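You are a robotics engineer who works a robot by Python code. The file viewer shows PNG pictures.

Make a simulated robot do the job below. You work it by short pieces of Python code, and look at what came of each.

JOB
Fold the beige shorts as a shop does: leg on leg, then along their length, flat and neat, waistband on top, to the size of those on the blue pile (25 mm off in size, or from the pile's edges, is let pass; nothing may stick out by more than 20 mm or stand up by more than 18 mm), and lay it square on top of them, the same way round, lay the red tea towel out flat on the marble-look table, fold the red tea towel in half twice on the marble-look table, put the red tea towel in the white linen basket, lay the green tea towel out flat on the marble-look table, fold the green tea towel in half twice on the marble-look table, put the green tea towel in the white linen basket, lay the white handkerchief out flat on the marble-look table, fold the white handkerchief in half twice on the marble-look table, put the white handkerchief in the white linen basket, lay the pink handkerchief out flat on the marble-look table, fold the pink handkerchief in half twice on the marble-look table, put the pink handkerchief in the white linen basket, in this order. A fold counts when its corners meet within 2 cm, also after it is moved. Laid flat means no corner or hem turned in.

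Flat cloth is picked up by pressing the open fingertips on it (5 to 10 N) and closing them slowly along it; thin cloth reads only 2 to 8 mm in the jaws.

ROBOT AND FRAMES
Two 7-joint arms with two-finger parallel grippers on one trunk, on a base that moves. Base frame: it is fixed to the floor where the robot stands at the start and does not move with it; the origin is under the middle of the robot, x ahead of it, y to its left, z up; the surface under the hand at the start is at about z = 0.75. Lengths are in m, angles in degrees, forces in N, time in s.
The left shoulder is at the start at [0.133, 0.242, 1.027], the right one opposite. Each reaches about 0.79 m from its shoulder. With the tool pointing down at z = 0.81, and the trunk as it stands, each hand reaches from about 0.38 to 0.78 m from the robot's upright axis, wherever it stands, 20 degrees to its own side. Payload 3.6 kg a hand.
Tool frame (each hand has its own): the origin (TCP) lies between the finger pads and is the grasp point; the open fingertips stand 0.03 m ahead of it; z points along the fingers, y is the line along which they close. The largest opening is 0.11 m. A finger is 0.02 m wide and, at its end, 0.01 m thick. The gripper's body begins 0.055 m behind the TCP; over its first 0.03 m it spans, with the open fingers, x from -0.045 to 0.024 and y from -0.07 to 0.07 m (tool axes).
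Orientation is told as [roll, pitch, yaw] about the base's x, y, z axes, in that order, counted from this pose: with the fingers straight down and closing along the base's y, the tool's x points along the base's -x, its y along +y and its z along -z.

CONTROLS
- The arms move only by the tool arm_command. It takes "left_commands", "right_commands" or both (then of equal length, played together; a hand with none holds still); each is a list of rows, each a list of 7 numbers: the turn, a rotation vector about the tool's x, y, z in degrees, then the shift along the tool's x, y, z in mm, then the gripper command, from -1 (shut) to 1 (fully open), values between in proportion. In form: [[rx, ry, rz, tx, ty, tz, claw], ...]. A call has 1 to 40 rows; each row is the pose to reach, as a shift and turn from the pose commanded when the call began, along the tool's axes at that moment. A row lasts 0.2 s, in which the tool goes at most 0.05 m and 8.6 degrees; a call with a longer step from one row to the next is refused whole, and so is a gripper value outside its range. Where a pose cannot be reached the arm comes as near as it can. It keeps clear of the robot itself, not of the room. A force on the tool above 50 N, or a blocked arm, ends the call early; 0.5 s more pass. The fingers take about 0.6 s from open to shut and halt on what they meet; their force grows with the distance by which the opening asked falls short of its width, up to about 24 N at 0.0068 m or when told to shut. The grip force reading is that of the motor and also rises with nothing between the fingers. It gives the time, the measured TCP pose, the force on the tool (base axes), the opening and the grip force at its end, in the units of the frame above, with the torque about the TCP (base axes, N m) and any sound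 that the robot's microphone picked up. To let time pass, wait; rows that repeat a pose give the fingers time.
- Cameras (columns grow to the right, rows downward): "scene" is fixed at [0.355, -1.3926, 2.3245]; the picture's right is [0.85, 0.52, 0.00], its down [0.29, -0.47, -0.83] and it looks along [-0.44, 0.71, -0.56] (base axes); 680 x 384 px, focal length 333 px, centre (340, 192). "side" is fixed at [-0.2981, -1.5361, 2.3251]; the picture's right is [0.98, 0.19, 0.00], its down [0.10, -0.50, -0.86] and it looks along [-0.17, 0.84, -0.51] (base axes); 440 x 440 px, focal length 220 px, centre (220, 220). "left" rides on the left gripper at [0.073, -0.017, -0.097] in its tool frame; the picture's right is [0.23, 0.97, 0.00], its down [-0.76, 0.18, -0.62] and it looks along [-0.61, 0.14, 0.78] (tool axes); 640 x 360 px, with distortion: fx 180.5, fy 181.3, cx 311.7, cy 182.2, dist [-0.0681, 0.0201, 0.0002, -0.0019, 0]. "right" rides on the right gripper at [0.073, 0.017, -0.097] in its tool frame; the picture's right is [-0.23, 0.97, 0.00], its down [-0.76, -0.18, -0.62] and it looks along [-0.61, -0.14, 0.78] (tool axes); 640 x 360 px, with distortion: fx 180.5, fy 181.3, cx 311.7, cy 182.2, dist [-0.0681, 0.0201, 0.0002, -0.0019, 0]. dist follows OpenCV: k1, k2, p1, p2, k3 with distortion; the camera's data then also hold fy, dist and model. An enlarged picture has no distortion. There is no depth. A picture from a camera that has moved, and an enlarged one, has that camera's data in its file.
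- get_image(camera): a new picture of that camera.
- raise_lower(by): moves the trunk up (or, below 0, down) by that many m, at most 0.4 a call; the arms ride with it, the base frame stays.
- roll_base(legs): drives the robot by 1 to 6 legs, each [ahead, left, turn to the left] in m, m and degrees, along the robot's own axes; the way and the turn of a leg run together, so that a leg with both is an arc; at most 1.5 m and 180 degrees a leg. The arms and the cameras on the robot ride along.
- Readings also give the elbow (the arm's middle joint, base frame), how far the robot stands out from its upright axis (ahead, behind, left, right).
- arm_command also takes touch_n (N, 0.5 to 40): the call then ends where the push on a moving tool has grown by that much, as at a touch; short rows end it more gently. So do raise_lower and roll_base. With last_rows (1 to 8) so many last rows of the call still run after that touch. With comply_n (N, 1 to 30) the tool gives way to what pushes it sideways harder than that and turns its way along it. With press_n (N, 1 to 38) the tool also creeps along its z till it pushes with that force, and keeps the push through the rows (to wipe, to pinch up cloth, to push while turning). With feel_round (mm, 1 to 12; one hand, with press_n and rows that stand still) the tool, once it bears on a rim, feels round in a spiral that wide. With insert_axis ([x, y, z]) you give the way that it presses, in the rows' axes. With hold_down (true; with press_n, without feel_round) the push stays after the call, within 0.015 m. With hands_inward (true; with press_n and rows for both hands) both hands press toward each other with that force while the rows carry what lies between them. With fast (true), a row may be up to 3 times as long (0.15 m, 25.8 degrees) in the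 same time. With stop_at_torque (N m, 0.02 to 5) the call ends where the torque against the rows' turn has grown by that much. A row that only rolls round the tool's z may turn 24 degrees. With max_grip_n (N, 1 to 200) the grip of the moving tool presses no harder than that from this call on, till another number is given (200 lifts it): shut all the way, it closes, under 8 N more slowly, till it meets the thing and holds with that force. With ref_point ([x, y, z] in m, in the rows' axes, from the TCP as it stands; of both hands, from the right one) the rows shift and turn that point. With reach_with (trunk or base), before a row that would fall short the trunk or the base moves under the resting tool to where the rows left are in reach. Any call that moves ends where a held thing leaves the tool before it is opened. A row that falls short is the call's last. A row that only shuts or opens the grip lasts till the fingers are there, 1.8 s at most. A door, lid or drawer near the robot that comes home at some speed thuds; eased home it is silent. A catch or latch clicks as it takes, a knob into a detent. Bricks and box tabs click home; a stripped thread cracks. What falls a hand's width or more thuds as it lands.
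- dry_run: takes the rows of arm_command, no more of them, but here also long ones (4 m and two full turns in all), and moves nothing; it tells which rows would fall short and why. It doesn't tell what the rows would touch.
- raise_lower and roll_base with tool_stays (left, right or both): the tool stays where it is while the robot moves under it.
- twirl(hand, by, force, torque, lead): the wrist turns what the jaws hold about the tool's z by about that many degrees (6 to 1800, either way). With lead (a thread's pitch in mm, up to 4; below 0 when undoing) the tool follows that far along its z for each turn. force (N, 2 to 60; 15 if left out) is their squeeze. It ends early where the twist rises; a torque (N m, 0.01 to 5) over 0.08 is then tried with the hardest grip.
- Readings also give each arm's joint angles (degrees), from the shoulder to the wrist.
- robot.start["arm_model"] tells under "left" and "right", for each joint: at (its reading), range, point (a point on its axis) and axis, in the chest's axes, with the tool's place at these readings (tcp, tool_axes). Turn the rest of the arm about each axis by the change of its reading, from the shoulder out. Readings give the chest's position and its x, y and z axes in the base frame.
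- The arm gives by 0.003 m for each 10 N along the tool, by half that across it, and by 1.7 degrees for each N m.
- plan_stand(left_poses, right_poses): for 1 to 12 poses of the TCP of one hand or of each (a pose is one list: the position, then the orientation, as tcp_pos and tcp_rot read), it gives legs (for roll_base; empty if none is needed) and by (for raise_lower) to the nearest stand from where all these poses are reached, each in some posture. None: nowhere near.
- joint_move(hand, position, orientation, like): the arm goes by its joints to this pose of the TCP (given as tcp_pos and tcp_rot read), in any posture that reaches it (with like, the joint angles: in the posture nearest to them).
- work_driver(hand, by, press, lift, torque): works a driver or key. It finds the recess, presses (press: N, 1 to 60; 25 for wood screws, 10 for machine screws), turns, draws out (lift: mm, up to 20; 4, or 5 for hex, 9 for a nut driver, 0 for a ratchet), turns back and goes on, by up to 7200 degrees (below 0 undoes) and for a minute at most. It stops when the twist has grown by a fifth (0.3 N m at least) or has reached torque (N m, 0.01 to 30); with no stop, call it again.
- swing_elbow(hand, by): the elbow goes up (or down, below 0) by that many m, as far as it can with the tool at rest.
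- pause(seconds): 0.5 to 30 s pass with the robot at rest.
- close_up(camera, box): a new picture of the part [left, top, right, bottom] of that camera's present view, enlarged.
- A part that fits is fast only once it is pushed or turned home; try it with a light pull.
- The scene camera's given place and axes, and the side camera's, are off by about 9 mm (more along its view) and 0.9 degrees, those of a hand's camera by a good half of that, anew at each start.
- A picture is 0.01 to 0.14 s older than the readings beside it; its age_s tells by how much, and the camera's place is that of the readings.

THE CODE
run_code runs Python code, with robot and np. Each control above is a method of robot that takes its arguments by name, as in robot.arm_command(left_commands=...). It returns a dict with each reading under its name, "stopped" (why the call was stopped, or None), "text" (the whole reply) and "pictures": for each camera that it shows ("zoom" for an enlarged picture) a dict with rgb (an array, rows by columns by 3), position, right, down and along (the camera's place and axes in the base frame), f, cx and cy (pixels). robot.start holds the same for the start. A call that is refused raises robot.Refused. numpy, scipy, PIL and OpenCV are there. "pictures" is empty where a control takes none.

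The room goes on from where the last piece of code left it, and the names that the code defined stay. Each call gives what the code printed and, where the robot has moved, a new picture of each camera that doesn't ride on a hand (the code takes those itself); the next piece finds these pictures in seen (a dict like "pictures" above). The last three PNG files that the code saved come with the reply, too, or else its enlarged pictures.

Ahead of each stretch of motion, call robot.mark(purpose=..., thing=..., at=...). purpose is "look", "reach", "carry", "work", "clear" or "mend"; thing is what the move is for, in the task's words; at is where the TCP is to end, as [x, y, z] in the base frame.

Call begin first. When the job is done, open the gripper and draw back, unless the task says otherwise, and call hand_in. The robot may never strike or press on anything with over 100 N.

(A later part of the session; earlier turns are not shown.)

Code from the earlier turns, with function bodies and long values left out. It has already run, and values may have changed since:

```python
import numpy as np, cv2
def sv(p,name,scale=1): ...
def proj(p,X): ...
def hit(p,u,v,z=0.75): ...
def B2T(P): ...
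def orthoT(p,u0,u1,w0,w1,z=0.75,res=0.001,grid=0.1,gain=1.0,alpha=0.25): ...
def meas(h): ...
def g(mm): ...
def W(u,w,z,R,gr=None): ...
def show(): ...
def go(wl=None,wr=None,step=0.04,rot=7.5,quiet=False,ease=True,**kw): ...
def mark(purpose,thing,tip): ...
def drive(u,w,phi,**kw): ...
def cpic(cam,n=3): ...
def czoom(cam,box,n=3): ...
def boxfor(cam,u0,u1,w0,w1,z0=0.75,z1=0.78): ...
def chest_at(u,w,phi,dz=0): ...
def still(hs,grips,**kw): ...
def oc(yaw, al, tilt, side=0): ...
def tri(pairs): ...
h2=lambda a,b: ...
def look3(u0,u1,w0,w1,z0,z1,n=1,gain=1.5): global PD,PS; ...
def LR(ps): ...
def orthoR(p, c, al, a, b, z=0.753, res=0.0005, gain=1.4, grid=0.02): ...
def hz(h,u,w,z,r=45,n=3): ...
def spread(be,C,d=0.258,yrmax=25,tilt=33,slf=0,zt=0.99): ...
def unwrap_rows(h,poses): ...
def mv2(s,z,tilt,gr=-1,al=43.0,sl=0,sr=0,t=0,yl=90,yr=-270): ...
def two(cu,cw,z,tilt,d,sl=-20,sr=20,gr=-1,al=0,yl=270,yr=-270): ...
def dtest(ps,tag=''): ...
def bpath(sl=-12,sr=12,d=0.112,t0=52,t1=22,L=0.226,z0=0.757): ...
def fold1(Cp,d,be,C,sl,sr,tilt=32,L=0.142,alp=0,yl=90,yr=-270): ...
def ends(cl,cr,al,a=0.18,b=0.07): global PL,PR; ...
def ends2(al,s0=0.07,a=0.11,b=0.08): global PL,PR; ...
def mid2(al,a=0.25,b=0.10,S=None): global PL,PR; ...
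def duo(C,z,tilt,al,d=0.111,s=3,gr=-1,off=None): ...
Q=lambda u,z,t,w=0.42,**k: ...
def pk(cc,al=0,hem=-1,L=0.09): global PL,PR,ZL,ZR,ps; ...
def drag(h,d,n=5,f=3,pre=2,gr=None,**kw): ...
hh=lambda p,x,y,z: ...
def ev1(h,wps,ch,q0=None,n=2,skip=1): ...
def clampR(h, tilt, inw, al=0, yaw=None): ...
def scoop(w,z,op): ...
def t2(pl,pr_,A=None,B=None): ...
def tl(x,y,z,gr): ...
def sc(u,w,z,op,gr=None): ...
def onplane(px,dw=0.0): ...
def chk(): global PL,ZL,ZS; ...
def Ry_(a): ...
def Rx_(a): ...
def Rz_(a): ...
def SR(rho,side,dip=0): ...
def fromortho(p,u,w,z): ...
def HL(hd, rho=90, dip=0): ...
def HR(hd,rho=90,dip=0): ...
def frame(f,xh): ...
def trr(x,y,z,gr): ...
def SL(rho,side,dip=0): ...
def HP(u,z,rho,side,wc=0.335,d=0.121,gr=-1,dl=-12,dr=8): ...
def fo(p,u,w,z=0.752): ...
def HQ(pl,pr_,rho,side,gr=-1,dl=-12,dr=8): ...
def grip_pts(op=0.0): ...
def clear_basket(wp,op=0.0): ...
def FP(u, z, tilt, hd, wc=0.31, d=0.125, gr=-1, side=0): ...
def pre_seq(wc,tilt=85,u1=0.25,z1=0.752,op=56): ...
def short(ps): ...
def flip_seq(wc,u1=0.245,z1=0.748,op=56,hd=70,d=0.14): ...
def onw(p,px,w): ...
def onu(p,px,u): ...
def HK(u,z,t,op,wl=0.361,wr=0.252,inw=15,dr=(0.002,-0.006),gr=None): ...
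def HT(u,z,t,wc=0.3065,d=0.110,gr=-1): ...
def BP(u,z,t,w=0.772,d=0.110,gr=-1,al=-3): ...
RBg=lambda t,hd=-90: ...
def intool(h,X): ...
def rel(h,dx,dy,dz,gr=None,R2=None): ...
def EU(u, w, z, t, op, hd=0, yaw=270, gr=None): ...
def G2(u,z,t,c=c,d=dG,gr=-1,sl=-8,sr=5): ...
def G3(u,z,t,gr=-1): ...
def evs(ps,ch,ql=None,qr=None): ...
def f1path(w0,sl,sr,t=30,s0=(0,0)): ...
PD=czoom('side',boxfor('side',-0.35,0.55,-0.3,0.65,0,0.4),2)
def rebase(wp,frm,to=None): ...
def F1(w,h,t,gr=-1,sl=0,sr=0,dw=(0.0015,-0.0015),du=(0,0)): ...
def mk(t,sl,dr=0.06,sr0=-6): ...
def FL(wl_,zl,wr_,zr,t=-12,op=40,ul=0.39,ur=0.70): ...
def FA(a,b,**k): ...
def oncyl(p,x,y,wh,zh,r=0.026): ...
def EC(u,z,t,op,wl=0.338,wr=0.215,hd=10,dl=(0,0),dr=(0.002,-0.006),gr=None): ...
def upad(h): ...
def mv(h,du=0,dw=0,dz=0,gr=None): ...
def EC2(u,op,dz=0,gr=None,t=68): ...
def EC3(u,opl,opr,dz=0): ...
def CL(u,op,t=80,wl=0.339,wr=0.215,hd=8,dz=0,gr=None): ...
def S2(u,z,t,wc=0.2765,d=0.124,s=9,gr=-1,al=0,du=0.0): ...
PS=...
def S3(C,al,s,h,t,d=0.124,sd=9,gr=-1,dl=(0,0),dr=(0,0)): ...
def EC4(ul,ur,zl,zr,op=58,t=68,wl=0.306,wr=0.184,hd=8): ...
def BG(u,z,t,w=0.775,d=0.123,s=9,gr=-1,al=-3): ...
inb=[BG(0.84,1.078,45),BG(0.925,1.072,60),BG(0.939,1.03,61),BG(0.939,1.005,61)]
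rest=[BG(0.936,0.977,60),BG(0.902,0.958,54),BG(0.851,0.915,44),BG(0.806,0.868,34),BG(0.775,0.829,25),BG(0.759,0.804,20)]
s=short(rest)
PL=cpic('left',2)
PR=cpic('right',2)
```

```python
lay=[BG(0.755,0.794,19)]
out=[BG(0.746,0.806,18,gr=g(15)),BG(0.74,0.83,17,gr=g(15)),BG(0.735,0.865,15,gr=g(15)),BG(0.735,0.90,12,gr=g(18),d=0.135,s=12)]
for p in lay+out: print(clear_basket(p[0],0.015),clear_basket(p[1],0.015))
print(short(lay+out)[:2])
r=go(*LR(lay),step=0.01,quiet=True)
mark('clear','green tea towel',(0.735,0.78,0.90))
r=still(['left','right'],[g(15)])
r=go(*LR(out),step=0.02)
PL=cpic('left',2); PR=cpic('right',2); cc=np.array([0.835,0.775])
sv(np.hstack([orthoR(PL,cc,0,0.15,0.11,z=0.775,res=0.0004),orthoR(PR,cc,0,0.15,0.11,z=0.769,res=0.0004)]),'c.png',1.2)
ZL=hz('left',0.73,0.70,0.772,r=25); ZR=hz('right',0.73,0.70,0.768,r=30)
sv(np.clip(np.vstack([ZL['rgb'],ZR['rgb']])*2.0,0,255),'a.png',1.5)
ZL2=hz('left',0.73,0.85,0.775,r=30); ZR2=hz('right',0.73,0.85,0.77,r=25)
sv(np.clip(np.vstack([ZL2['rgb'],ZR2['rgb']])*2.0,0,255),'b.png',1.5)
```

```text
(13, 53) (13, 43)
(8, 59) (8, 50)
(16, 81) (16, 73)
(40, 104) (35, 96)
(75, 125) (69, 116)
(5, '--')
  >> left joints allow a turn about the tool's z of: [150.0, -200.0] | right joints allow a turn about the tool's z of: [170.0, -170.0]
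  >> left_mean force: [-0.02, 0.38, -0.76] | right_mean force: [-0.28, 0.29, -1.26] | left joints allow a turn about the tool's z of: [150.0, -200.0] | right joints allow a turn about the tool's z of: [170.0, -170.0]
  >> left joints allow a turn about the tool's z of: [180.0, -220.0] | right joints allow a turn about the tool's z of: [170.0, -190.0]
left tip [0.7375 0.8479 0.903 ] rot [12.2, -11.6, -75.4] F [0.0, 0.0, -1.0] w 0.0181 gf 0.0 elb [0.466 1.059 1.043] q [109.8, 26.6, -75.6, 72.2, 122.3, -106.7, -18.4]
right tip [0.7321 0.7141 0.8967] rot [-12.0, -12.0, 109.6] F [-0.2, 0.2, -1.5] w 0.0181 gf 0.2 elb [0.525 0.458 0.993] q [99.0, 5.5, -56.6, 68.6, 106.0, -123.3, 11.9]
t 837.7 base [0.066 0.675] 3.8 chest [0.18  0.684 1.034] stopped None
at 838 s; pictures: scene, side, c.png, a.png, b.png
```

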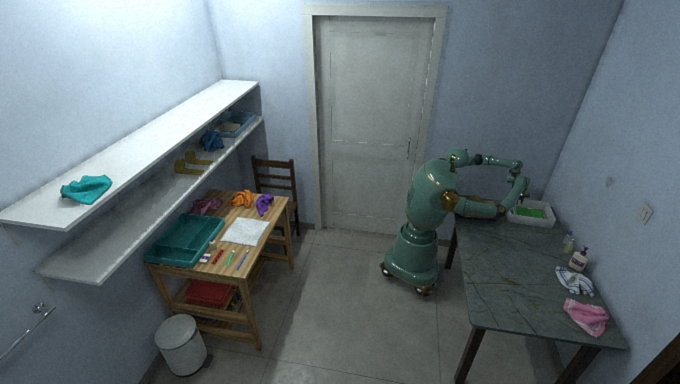

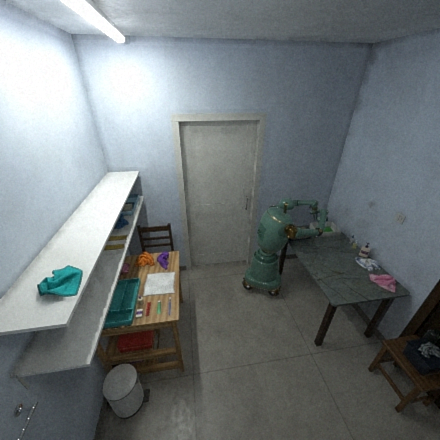

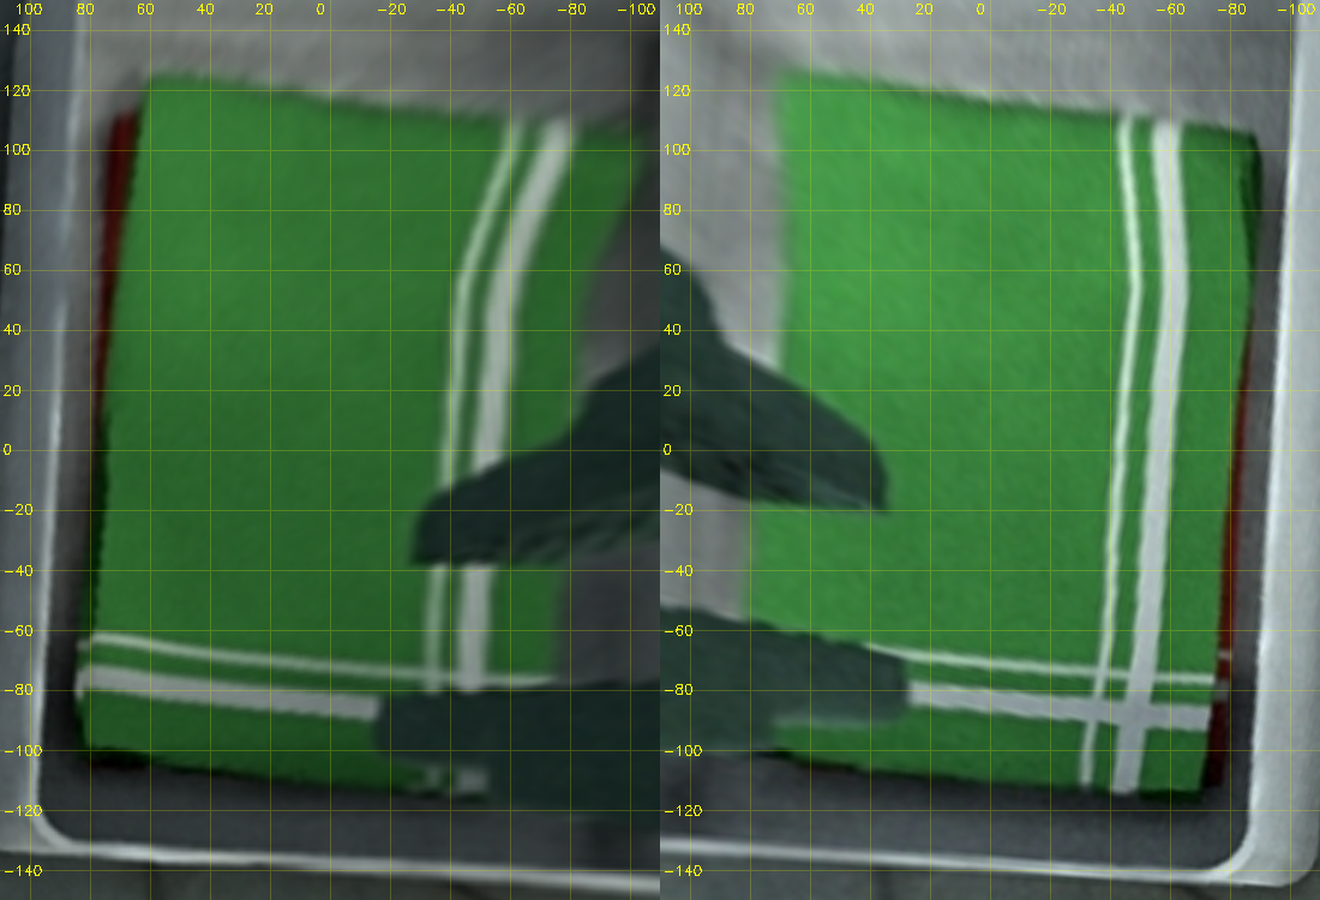

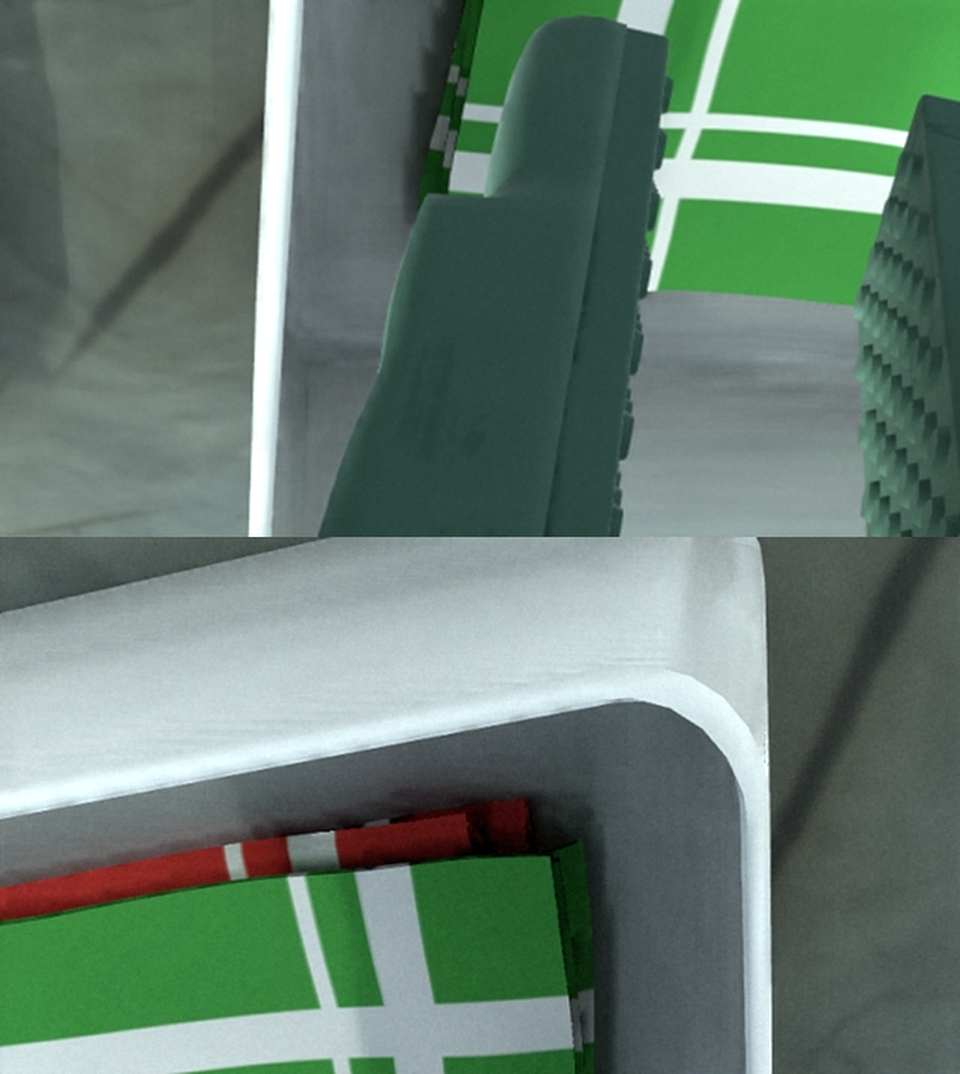

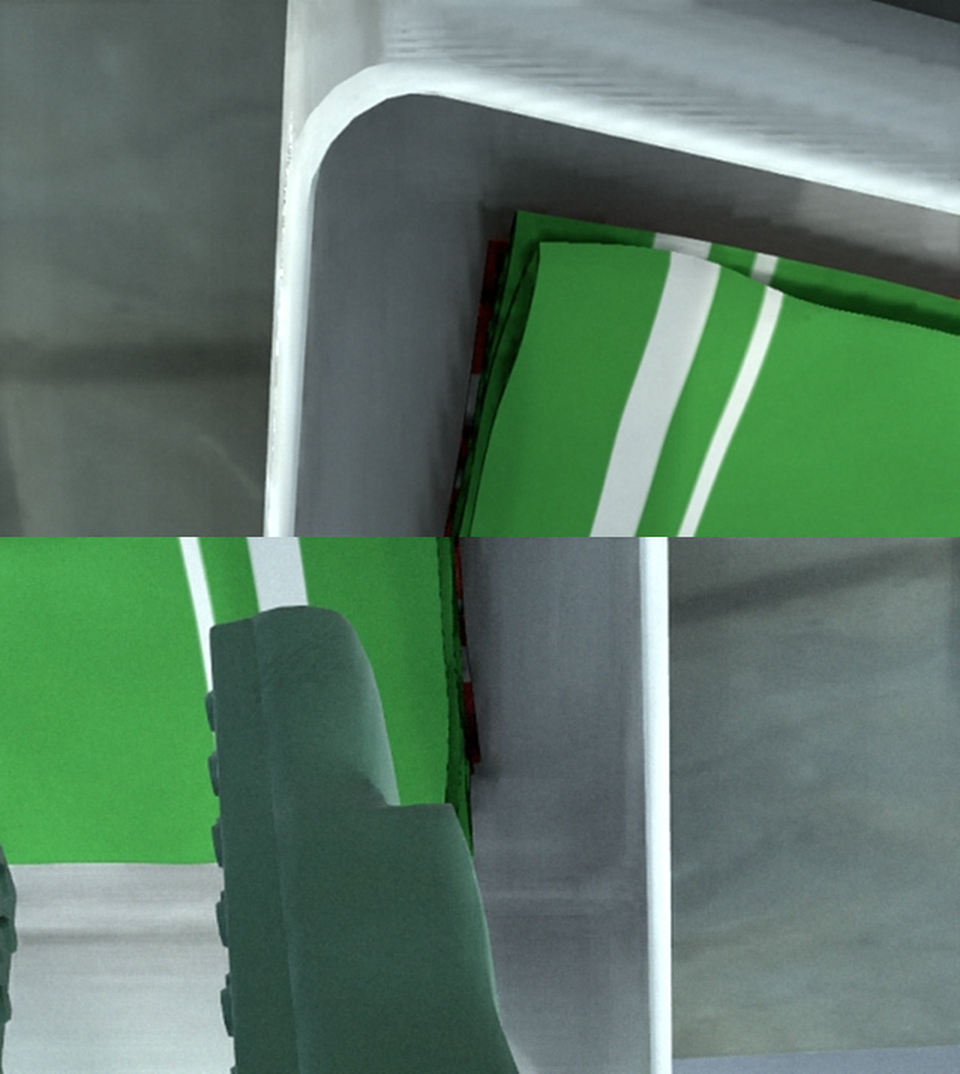

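```python
ps=czoom('scene',boxfor('scene',0.86,1.08,0.03,0.30,0.75,0.79),5); pd=czoom('side',boxfor('side',0.86,1.08,0.03,0.30,0.75,0.79),5)
sv(np.clip(ps['rgb']*1.25,0,255),'a.png',2); sv(np.clip(pd['rgb']*1.25,0,255),'b.png',2)
sv(orthoT(ps,0.84,1.11,0.02,0.36,z=0.752,res=0.0004,grid=0.02,gain=1.25,alpha=0.15),'c.png',1.2)
WPS,WPD=ps,pd
```

```text
at 838 s; pictures: a.png, b.png, c.png
```

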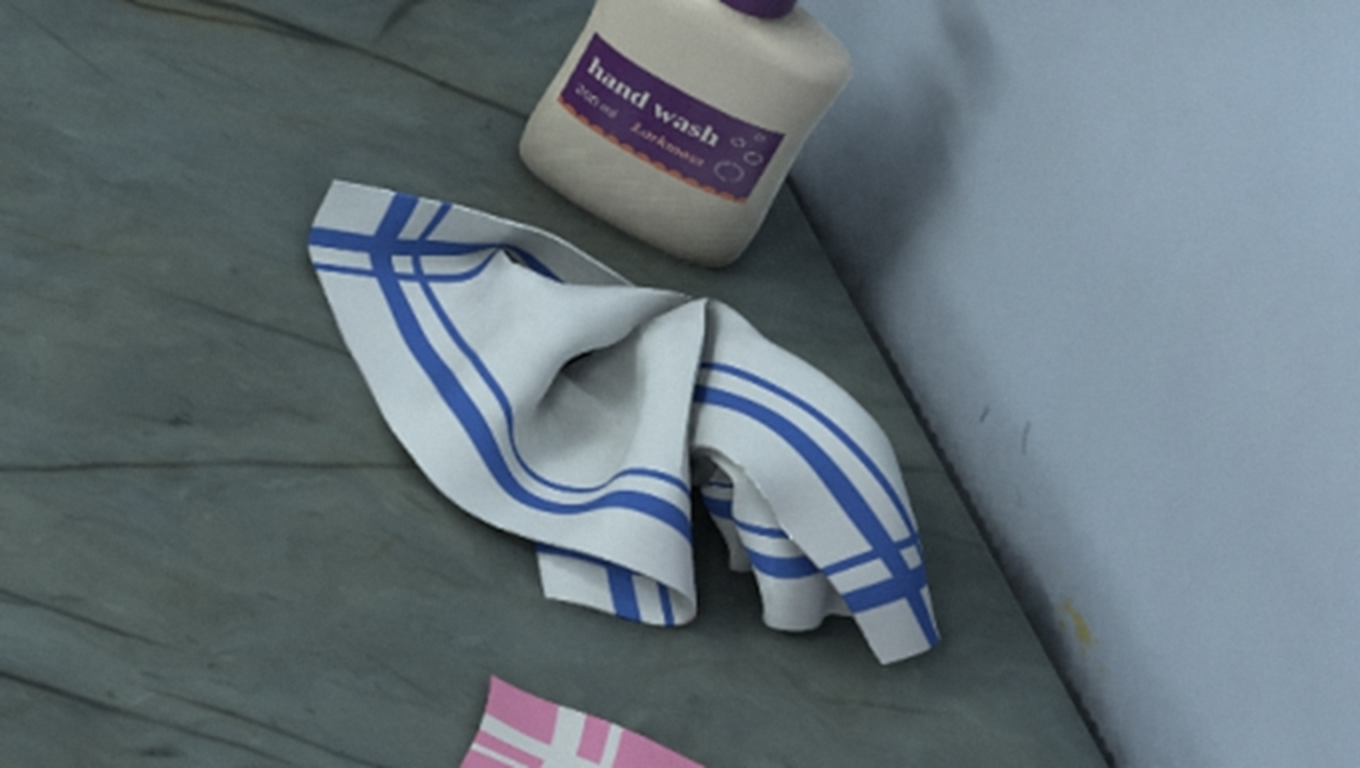

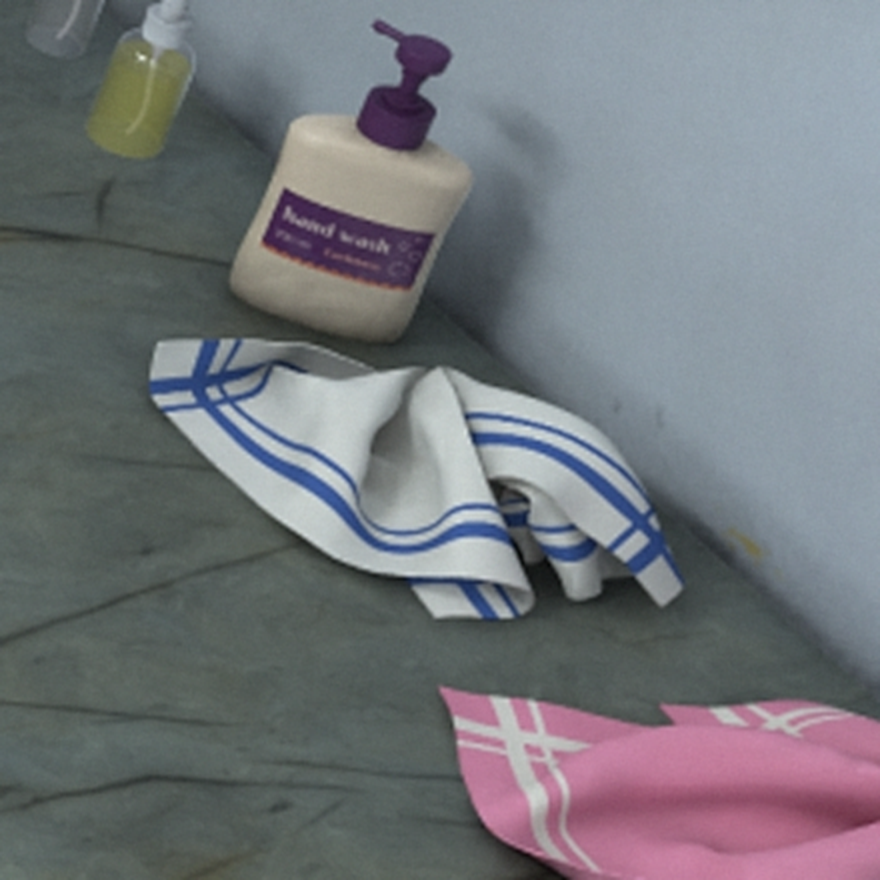

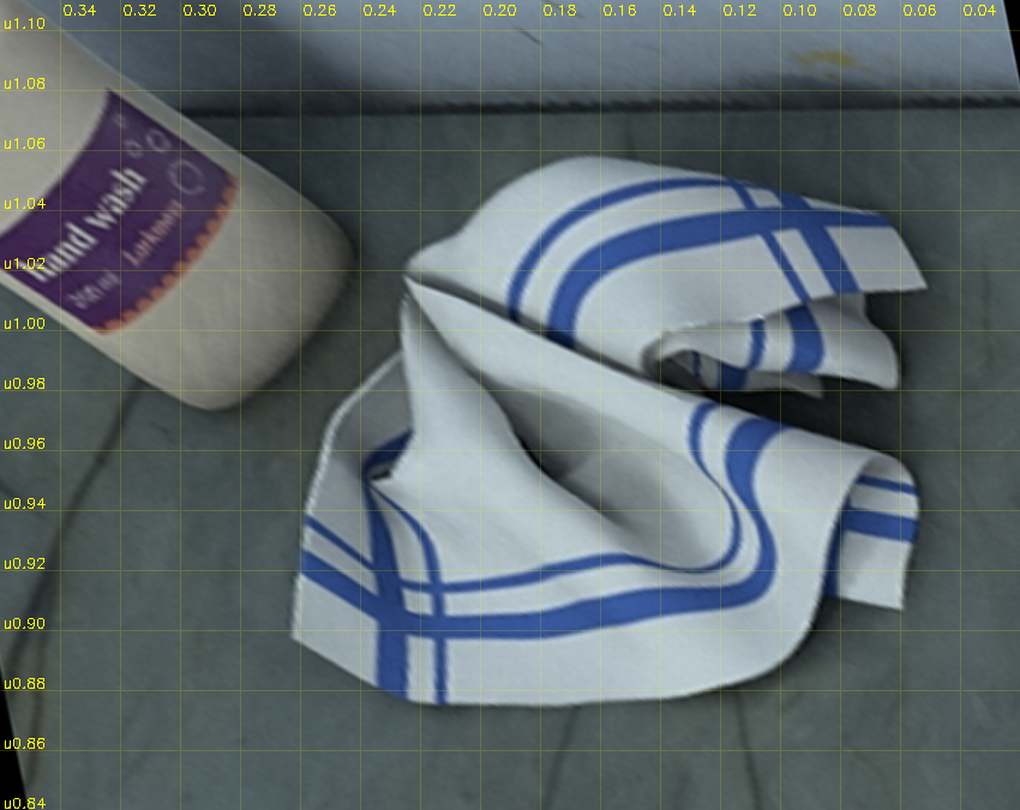

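```python
pts={'W1':((335,181),(158,341)),'W1 stripe on near hem':((309,238),(150,387)),'W1 stripe on left hem':((407,195),(211,340)),'cross':((384,245),(200,385)),'left hem kink':((548,232),(305,343)),
'W2':((545,597),(436,618)),'W2 stripe':((628,619),(488,619)),'W2 fold':((694,612),(533,602)),'W3':((885,664),(662,607)),'W3 stripe':((936,642),(681,585)),'W4':((731,570),(527,563)),'apex':((706,298),(441,367)),'peak':((503,249),(270,362)),
'upper hem over W2':((540,543),(412,580)),'bottle near bottom':((522,152),(232,285)),'bottle far bottom':((735,262),(400,338))}
for k,(a,b) in pts.items(): print(k,tri([(ps,h2(*a)),(pd,h2(*b))]))
ps=czoom('scene',boxfor('scene',0.80,1.08,-0.25,0.05,0.75,0.79),5); pd=czoom('side',boxfor('side',0.80,1.08,-0.25,0.05,0.75,0.79),5)
sv(np.clip(ps['rgb']*1.4,0,255),'a.png',2); sv(np.clip(pd['rgb']*1.4,0,255),'b.png',2)
sv(orthoT(ps,0.80,1.11,-0.28,0.08,z=0.752,res=0.0004,grid=0.02,gain=1.4,alpha=0.15),'c.png',1.2)
PPS,PPD=ps,pd
```

```text
W1 (array([0.883 , 0.2372, 0.7746]), array([0.1, 0.1]))
W1 stripe on near hem (array([0.8771, 0.2255, 0.7544]), array([0.3, 0.3]))
W1 stripe on left hem (array([0.9038, 0.2283, 0.7804]), array([0.3, 0.3]))
cross (array([0.902 , 0.223 , 0.7567]), array([1.2, 1.2]))
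left hem kink (array([0.9525, 0.2222, 0.7773]), array([0.1, 0.1]))
W2 (array([0.9081, 0.0603, 0.7502]), array([0.5, 0.5]))
W2 stripe (array([0.937 , 0.06  , 0.7457]), array([0.4, 0.4]))
W2 fold (array([0.9528, 0.0562, 0.7582]), array([0.4, 0.4]))
W3 (array([1.0094, 0.043 , 0.7598]), array([0.5, 0.5]))
W3 stripe (array([1.0311, 0.0566, 0.7593]), array([1.3, 1.3]))
W4 (array([0.98  , 0.0889, 0.7486]), array([0.1, 0.1]))
apex (array([0.9835, 0.1756, 0.7981]), array([0.4, 0.4]))
peak (array([0.9462, 0.2304, 0.7581]), array([0.3, 0.3]))
upper hem over W2 (array([0.9137, 0.0844, 0.7517]), array([0.8, 0.8]))
bottle near bottom (array([0.9777, 0.2969, 0.7491]), array([0.7, 0.7]))
bottle far bottom (array([1.0381, 0.2498, 0.7478]), array([1.1, 1.1]))
at 838 s; pictures: a.png, b.png, c.png
```

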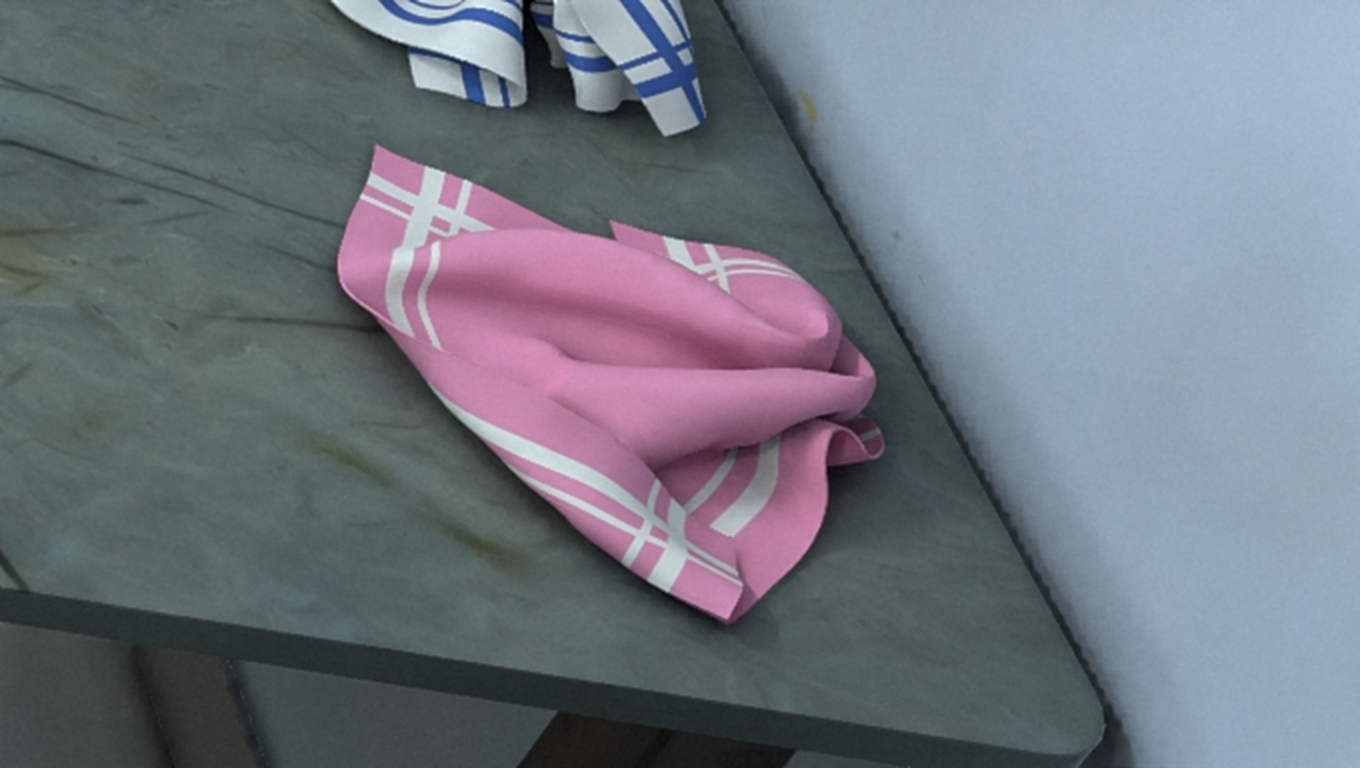

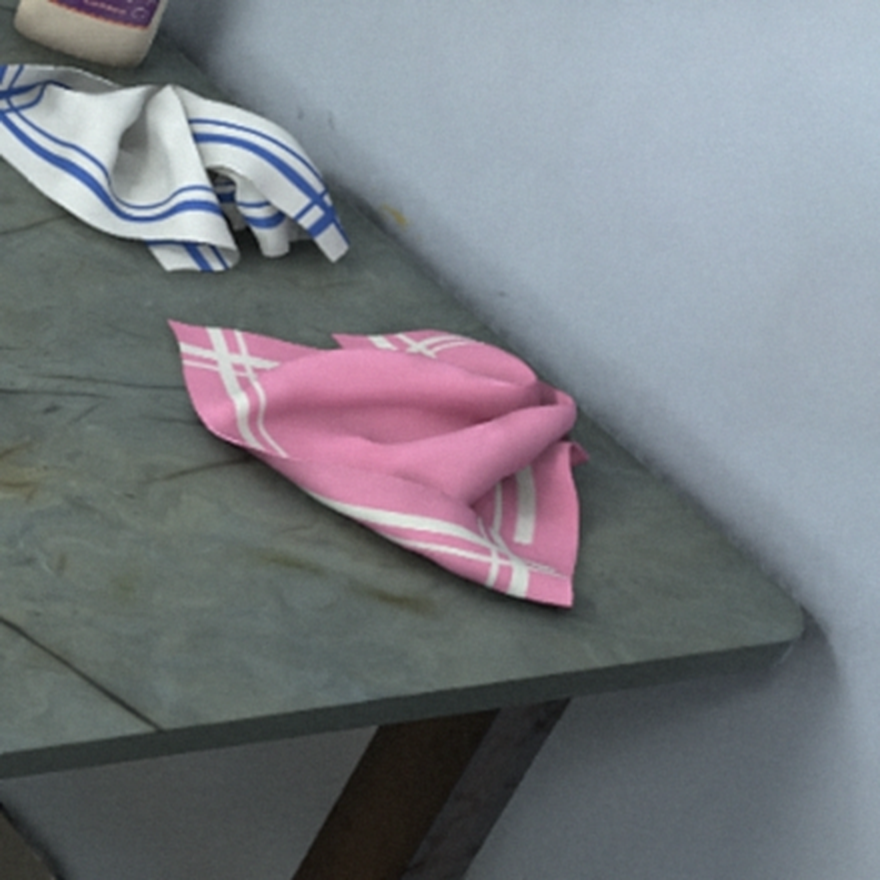

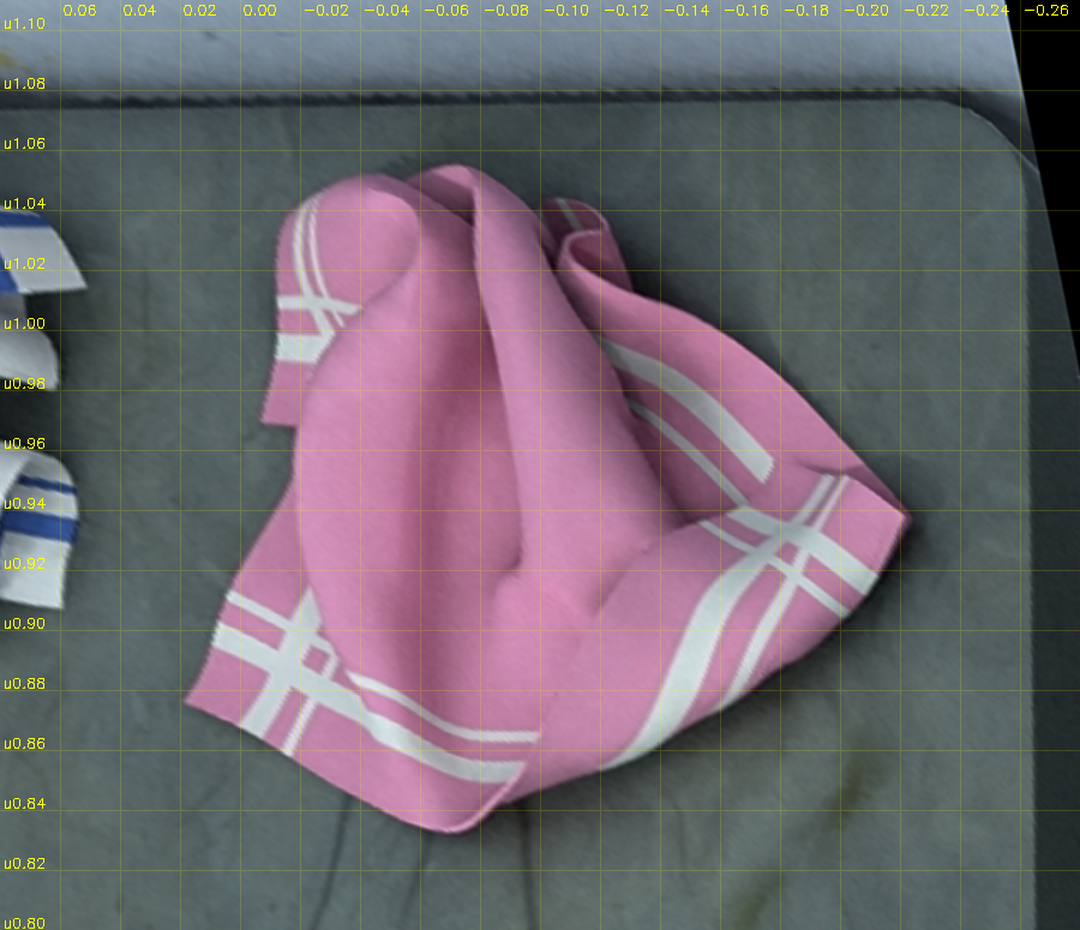

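```python
B3=(0.065,0.13,0)
Lw=[W(0.80,0.26,0.86,oc(330,0,30),g(26)),W(0.868,0.234,0.795,oc(360,0,38),g(28))]
Rw=[W(0.70,0.08,0.92,oc(-270,0,18,10),g(22)),W(0.66,0.02,0.93,oc(-270,0,22,12),g(24))]
print(evs(list(zip(Lw+[W(0.895,0.233,0.762,oc(360,0,38))],Rw+Rw[-1:])),chest_at(*B3)))
mark('reach','white handkerchief',(0.89,0.234,0.765))
drive(*B3)
s=short(list(zip(Lw+[W(0.897,0.233,0.762,oc(360,0,38))],Rw+Rw[-1:]))); print(s)
if s[1]=='--':
    r=go(Lw,Rw,step=0.03)
    ZL=hz('left',0.895,0.23,0.768,r=50); sv(np.clip(ZL['rgb']*1.5,0,255),'a.png',2)
    ps=czoom('scene',boxfor('scene',0.85,0.97,0.18,0.28,0.75,0.79),4); sv(np.clip(ps['rgb']*1.3,0,255),'b.png',2)
```

```text
l e0.000@4 marg [63, 28, 63, 37, 73, 71, 100] r e0.000@1 marg [71, 40, 90, 37, 48, 36, 154] gap 0.201
left tip [0.7471 0.2489 0.903 ] rot [12.2, -11.6, -78.9] F [-0.1, 0.0, -0.6] w 0.0181 gf 0.1 elb [0.49  0.476 1.043] q [109.8, 26.6, -75.6, 72.2, 122.3, -106.6, -18.4]
right tip [0.7333 0.1158 0.8969] rot [-12.0, -12.0, 106.1] F [-0.2, 0.2, -1.2] w 0.0181 gf 0.0 elb [ 0.511 -0.128  0.993] q [99.0, 5.5, -56.6, 68.6, 106.0, -123.3, 11.9]
t 841.2 base [0.067 0.12 ] 0.3 chest [0.181 0.119 1.035] stopped None
(16, '--', 'every row is in reach')
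  >> left joints allow a turn about the tool's z of: [240.0, -100.0] | right joints allow a turn about the tool's z of: [160.0, -210.0]
left tip [0.8677 0.2344 0.795 ] rot [-0.3, -38.1, 20.2] F [0.1, 0.9, -1.3] w 0.0272 gf 0.1 elb [0.504 0.413 0.986] q [100.1, 14.8, -86.2, 59.0, 73.1, -71.9, 72.3]
right tip [0.6601 0.0205 0.9298] rot [-22.5, -11.0, 114.5] F [0.0, 0.5, -1.3] w 0.0239 gf 0.0 elb [ 0.48  -0.257  0.988] q [96.7, 30.1, -55.8, 107.1, 114.9, -125.9, 19.5]
t 844.7 base [0.067 0.12 ] 0.3 chest [0.181 0.119 1.035] stopped None
at 845 s; pictures: scene, side, a.png, b.png
```

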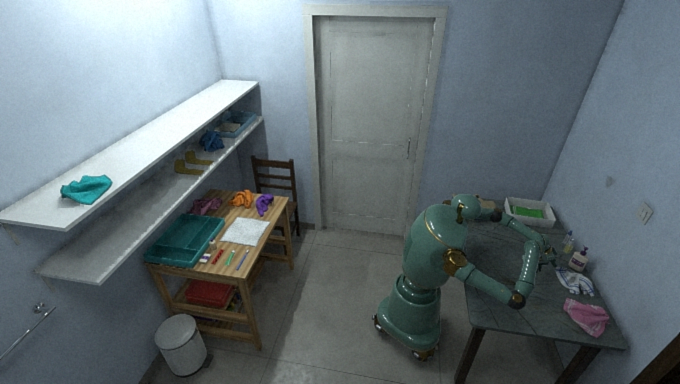

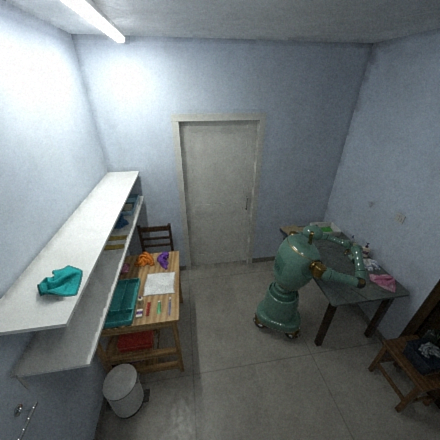

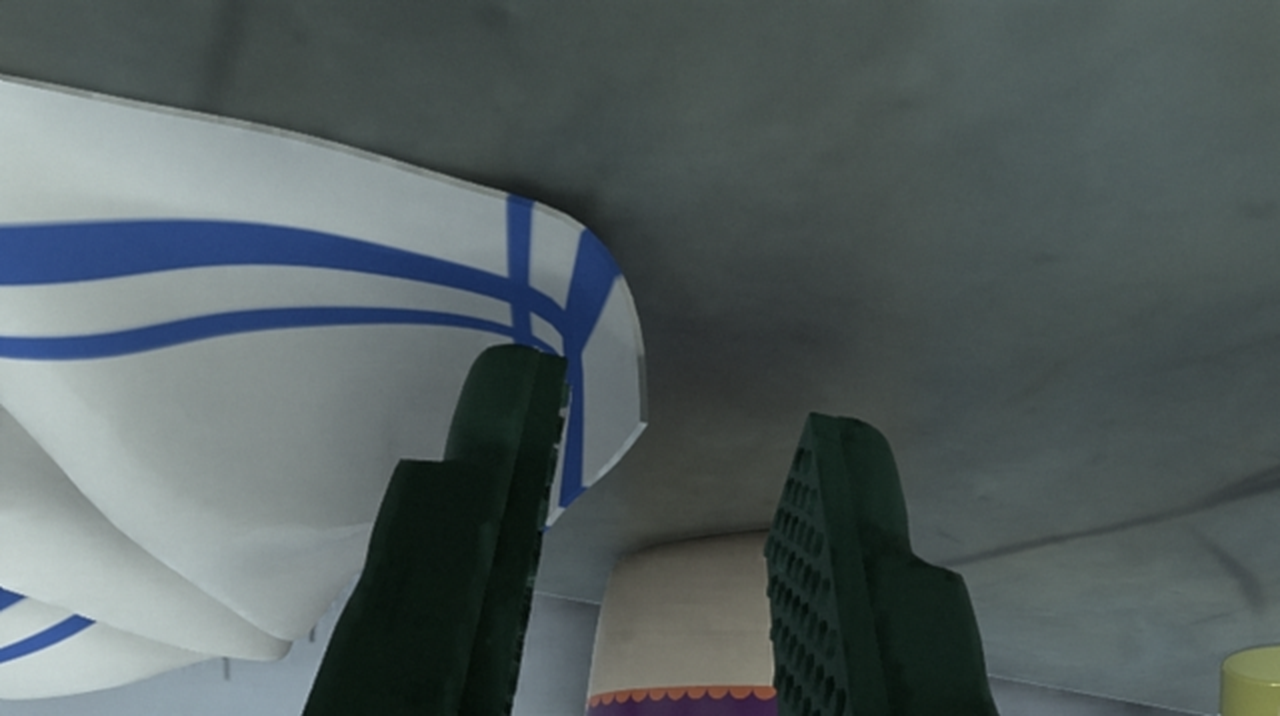

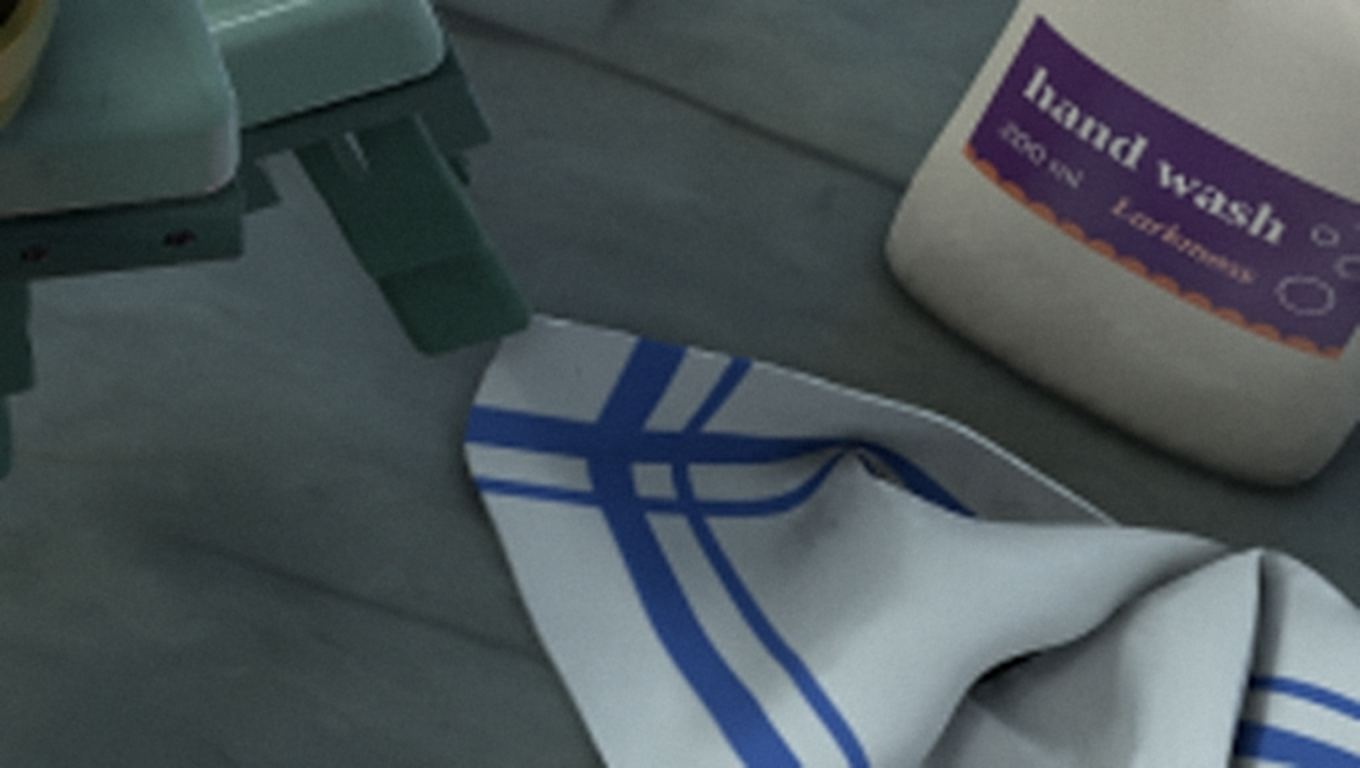

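```python
show()
ZL=hz('left',0.89,0.21,0.765,r=60); sv(np.clip(ZL['rgb']*1.2,0,255),'a.png',2)
ps=czoom('scene',boxfor('scene',0.8,1.07,-0.25,0.32),3); sv(np.clip(ps['rgb']*1.2,0,255),'b.png',2)
PL=cpic('left',2); sv(PL,'c.png',2)
```

```text
left tip [0.8677 0.2344 0.795 ] rot [-0.3, -38.1, 20.2] F [0.1, 0.9, -1.3] w 0.0272 gf 0.1 elb [0.504 0.413 0.986] q [100.1, 14.8, -86.2, 59.0, 73.1, -71.9, 72.3]
right tip [0.6601 0.0205 0.9298] rot [-22.5, -11.0, 114.5] F [0.0, 0.5, -1.3] w 0.0239 gf 0.0 elb [ 0.48  -0.257  0.988] q [96.7, 30.1, -55.8, 107.1, 114.9, -125.9, 19.5]
t 844.7 base [0.067 0.12 ] 0.3 chest [0.181 0.119 1.035] stopped None
at 845 s; pictures: a.png, b.png, c.png
```

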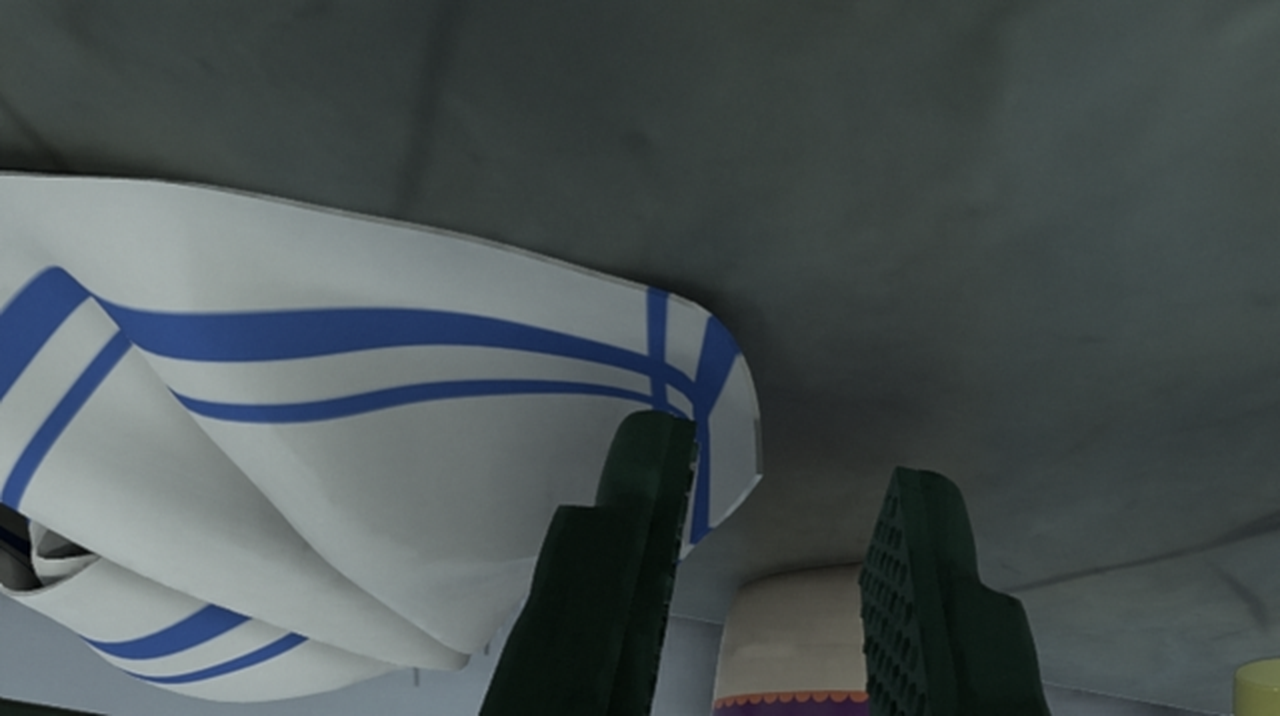

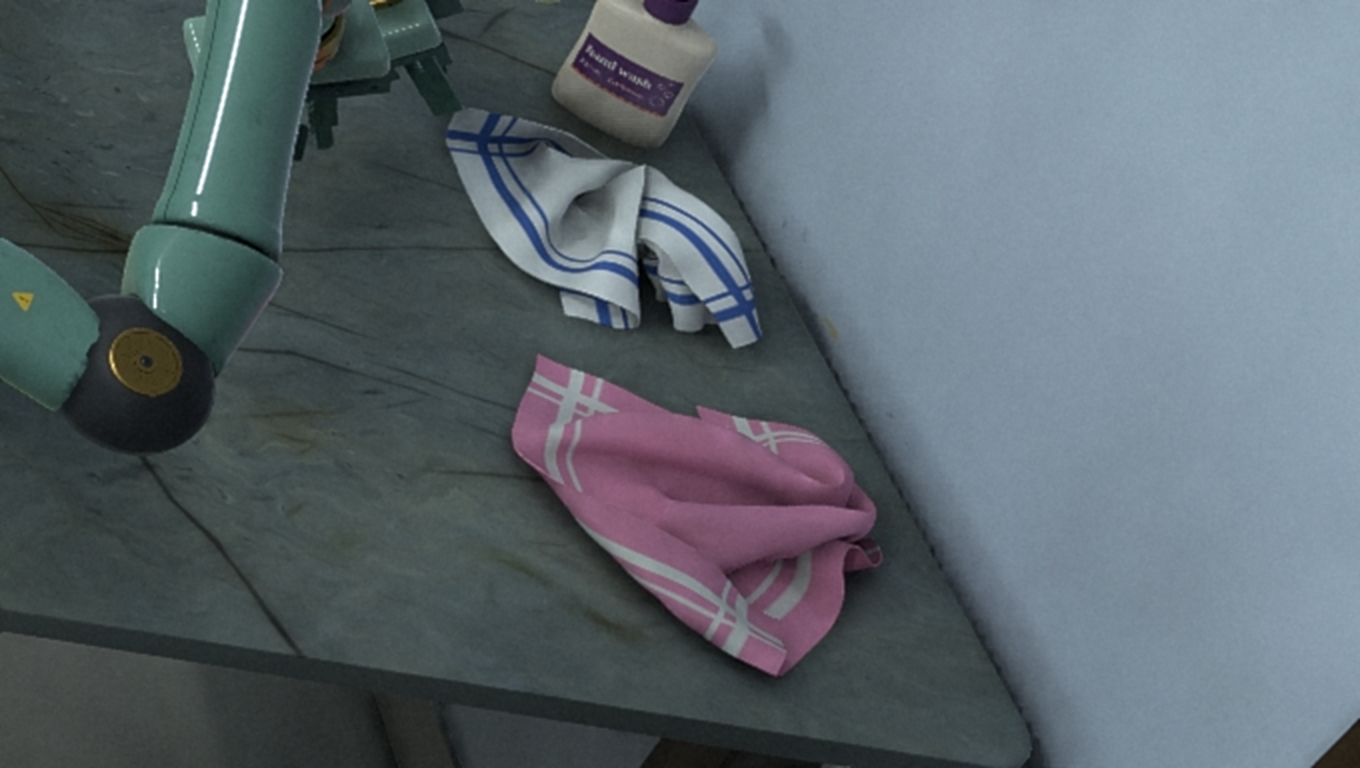

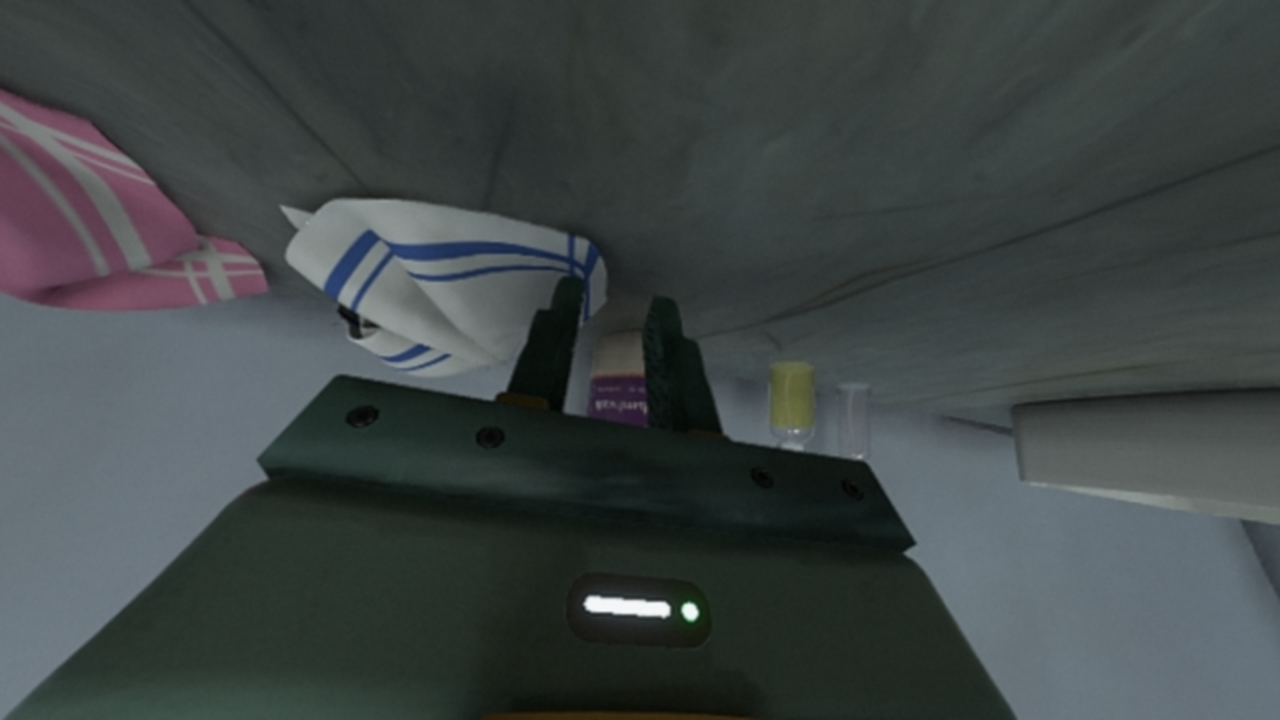

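```python
print('tip',t2((762,478),(458,110),ZL,ps))
print('top edge/stripe',t2((712,528),(490,112),ZL,ps))
print('lower stripe on near edge',t2((725,330),(446,137),ZL,ps))
print('thin stripe on near edge',t2((657,289),(447,148),ZL,ps))
print('stripe cross',t2((702,392),(483,142),ZL,ps))
# finger tips
print(onw(ZL,(762,478),0.237),onu(ZL,(762,478),0.883),onu(ZL,(762,478),0.878))
p,R=meas('left')
for sx in(-0.01,0.01):
  for sy in (-0.0136,0.0136):
    X=p+R@np.array([sx,sy,0.03]); print(sx,sy,np.round(np.array(proj(ZL,X))*2),np.round(np.array(proj(ps,X))*2),np.round(B2T(X),4))
```

```text
tip (array([0.8783, 0.2295, 0.7815]), array([2.6, 2.6]))
top edge/stripe (array([0.8973, 0.2248, 0.786 ]), array([0.9, 0.9]))
lower stripe on near edge (array([0.8743, 0.2196, 0.7601]), array([2.2, 2.2]))
thin stripe on near edge (array([0.8719, 0.2085, 0.7583]), array([1.3, 1.3]))
stripe cross (array([0.8996, 0.2186, 0.7597]), array([0.9, 0.9]))
[0.952  0.237  0.7516] [0.883  0.2312 0.7818] [0.878  0.2308 0.784 ]
-0.01 -0.0136 [681. 562.] [469.  97.] [0.8756 0.2208 0.8012]
-0.01 0.0136 [855. 597.] [457.  71.] [0.8756 0.248  0.8011]
0.01 -0.0136 [706. 444.] [441. 105.] [0.8599 0.2208 0.7889]
0.01 0.0136 [893. 486.] [429.  79.] [0.8599 0.248  0.7888]
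at 845 s; pictures: none, as the robot has not moved
```

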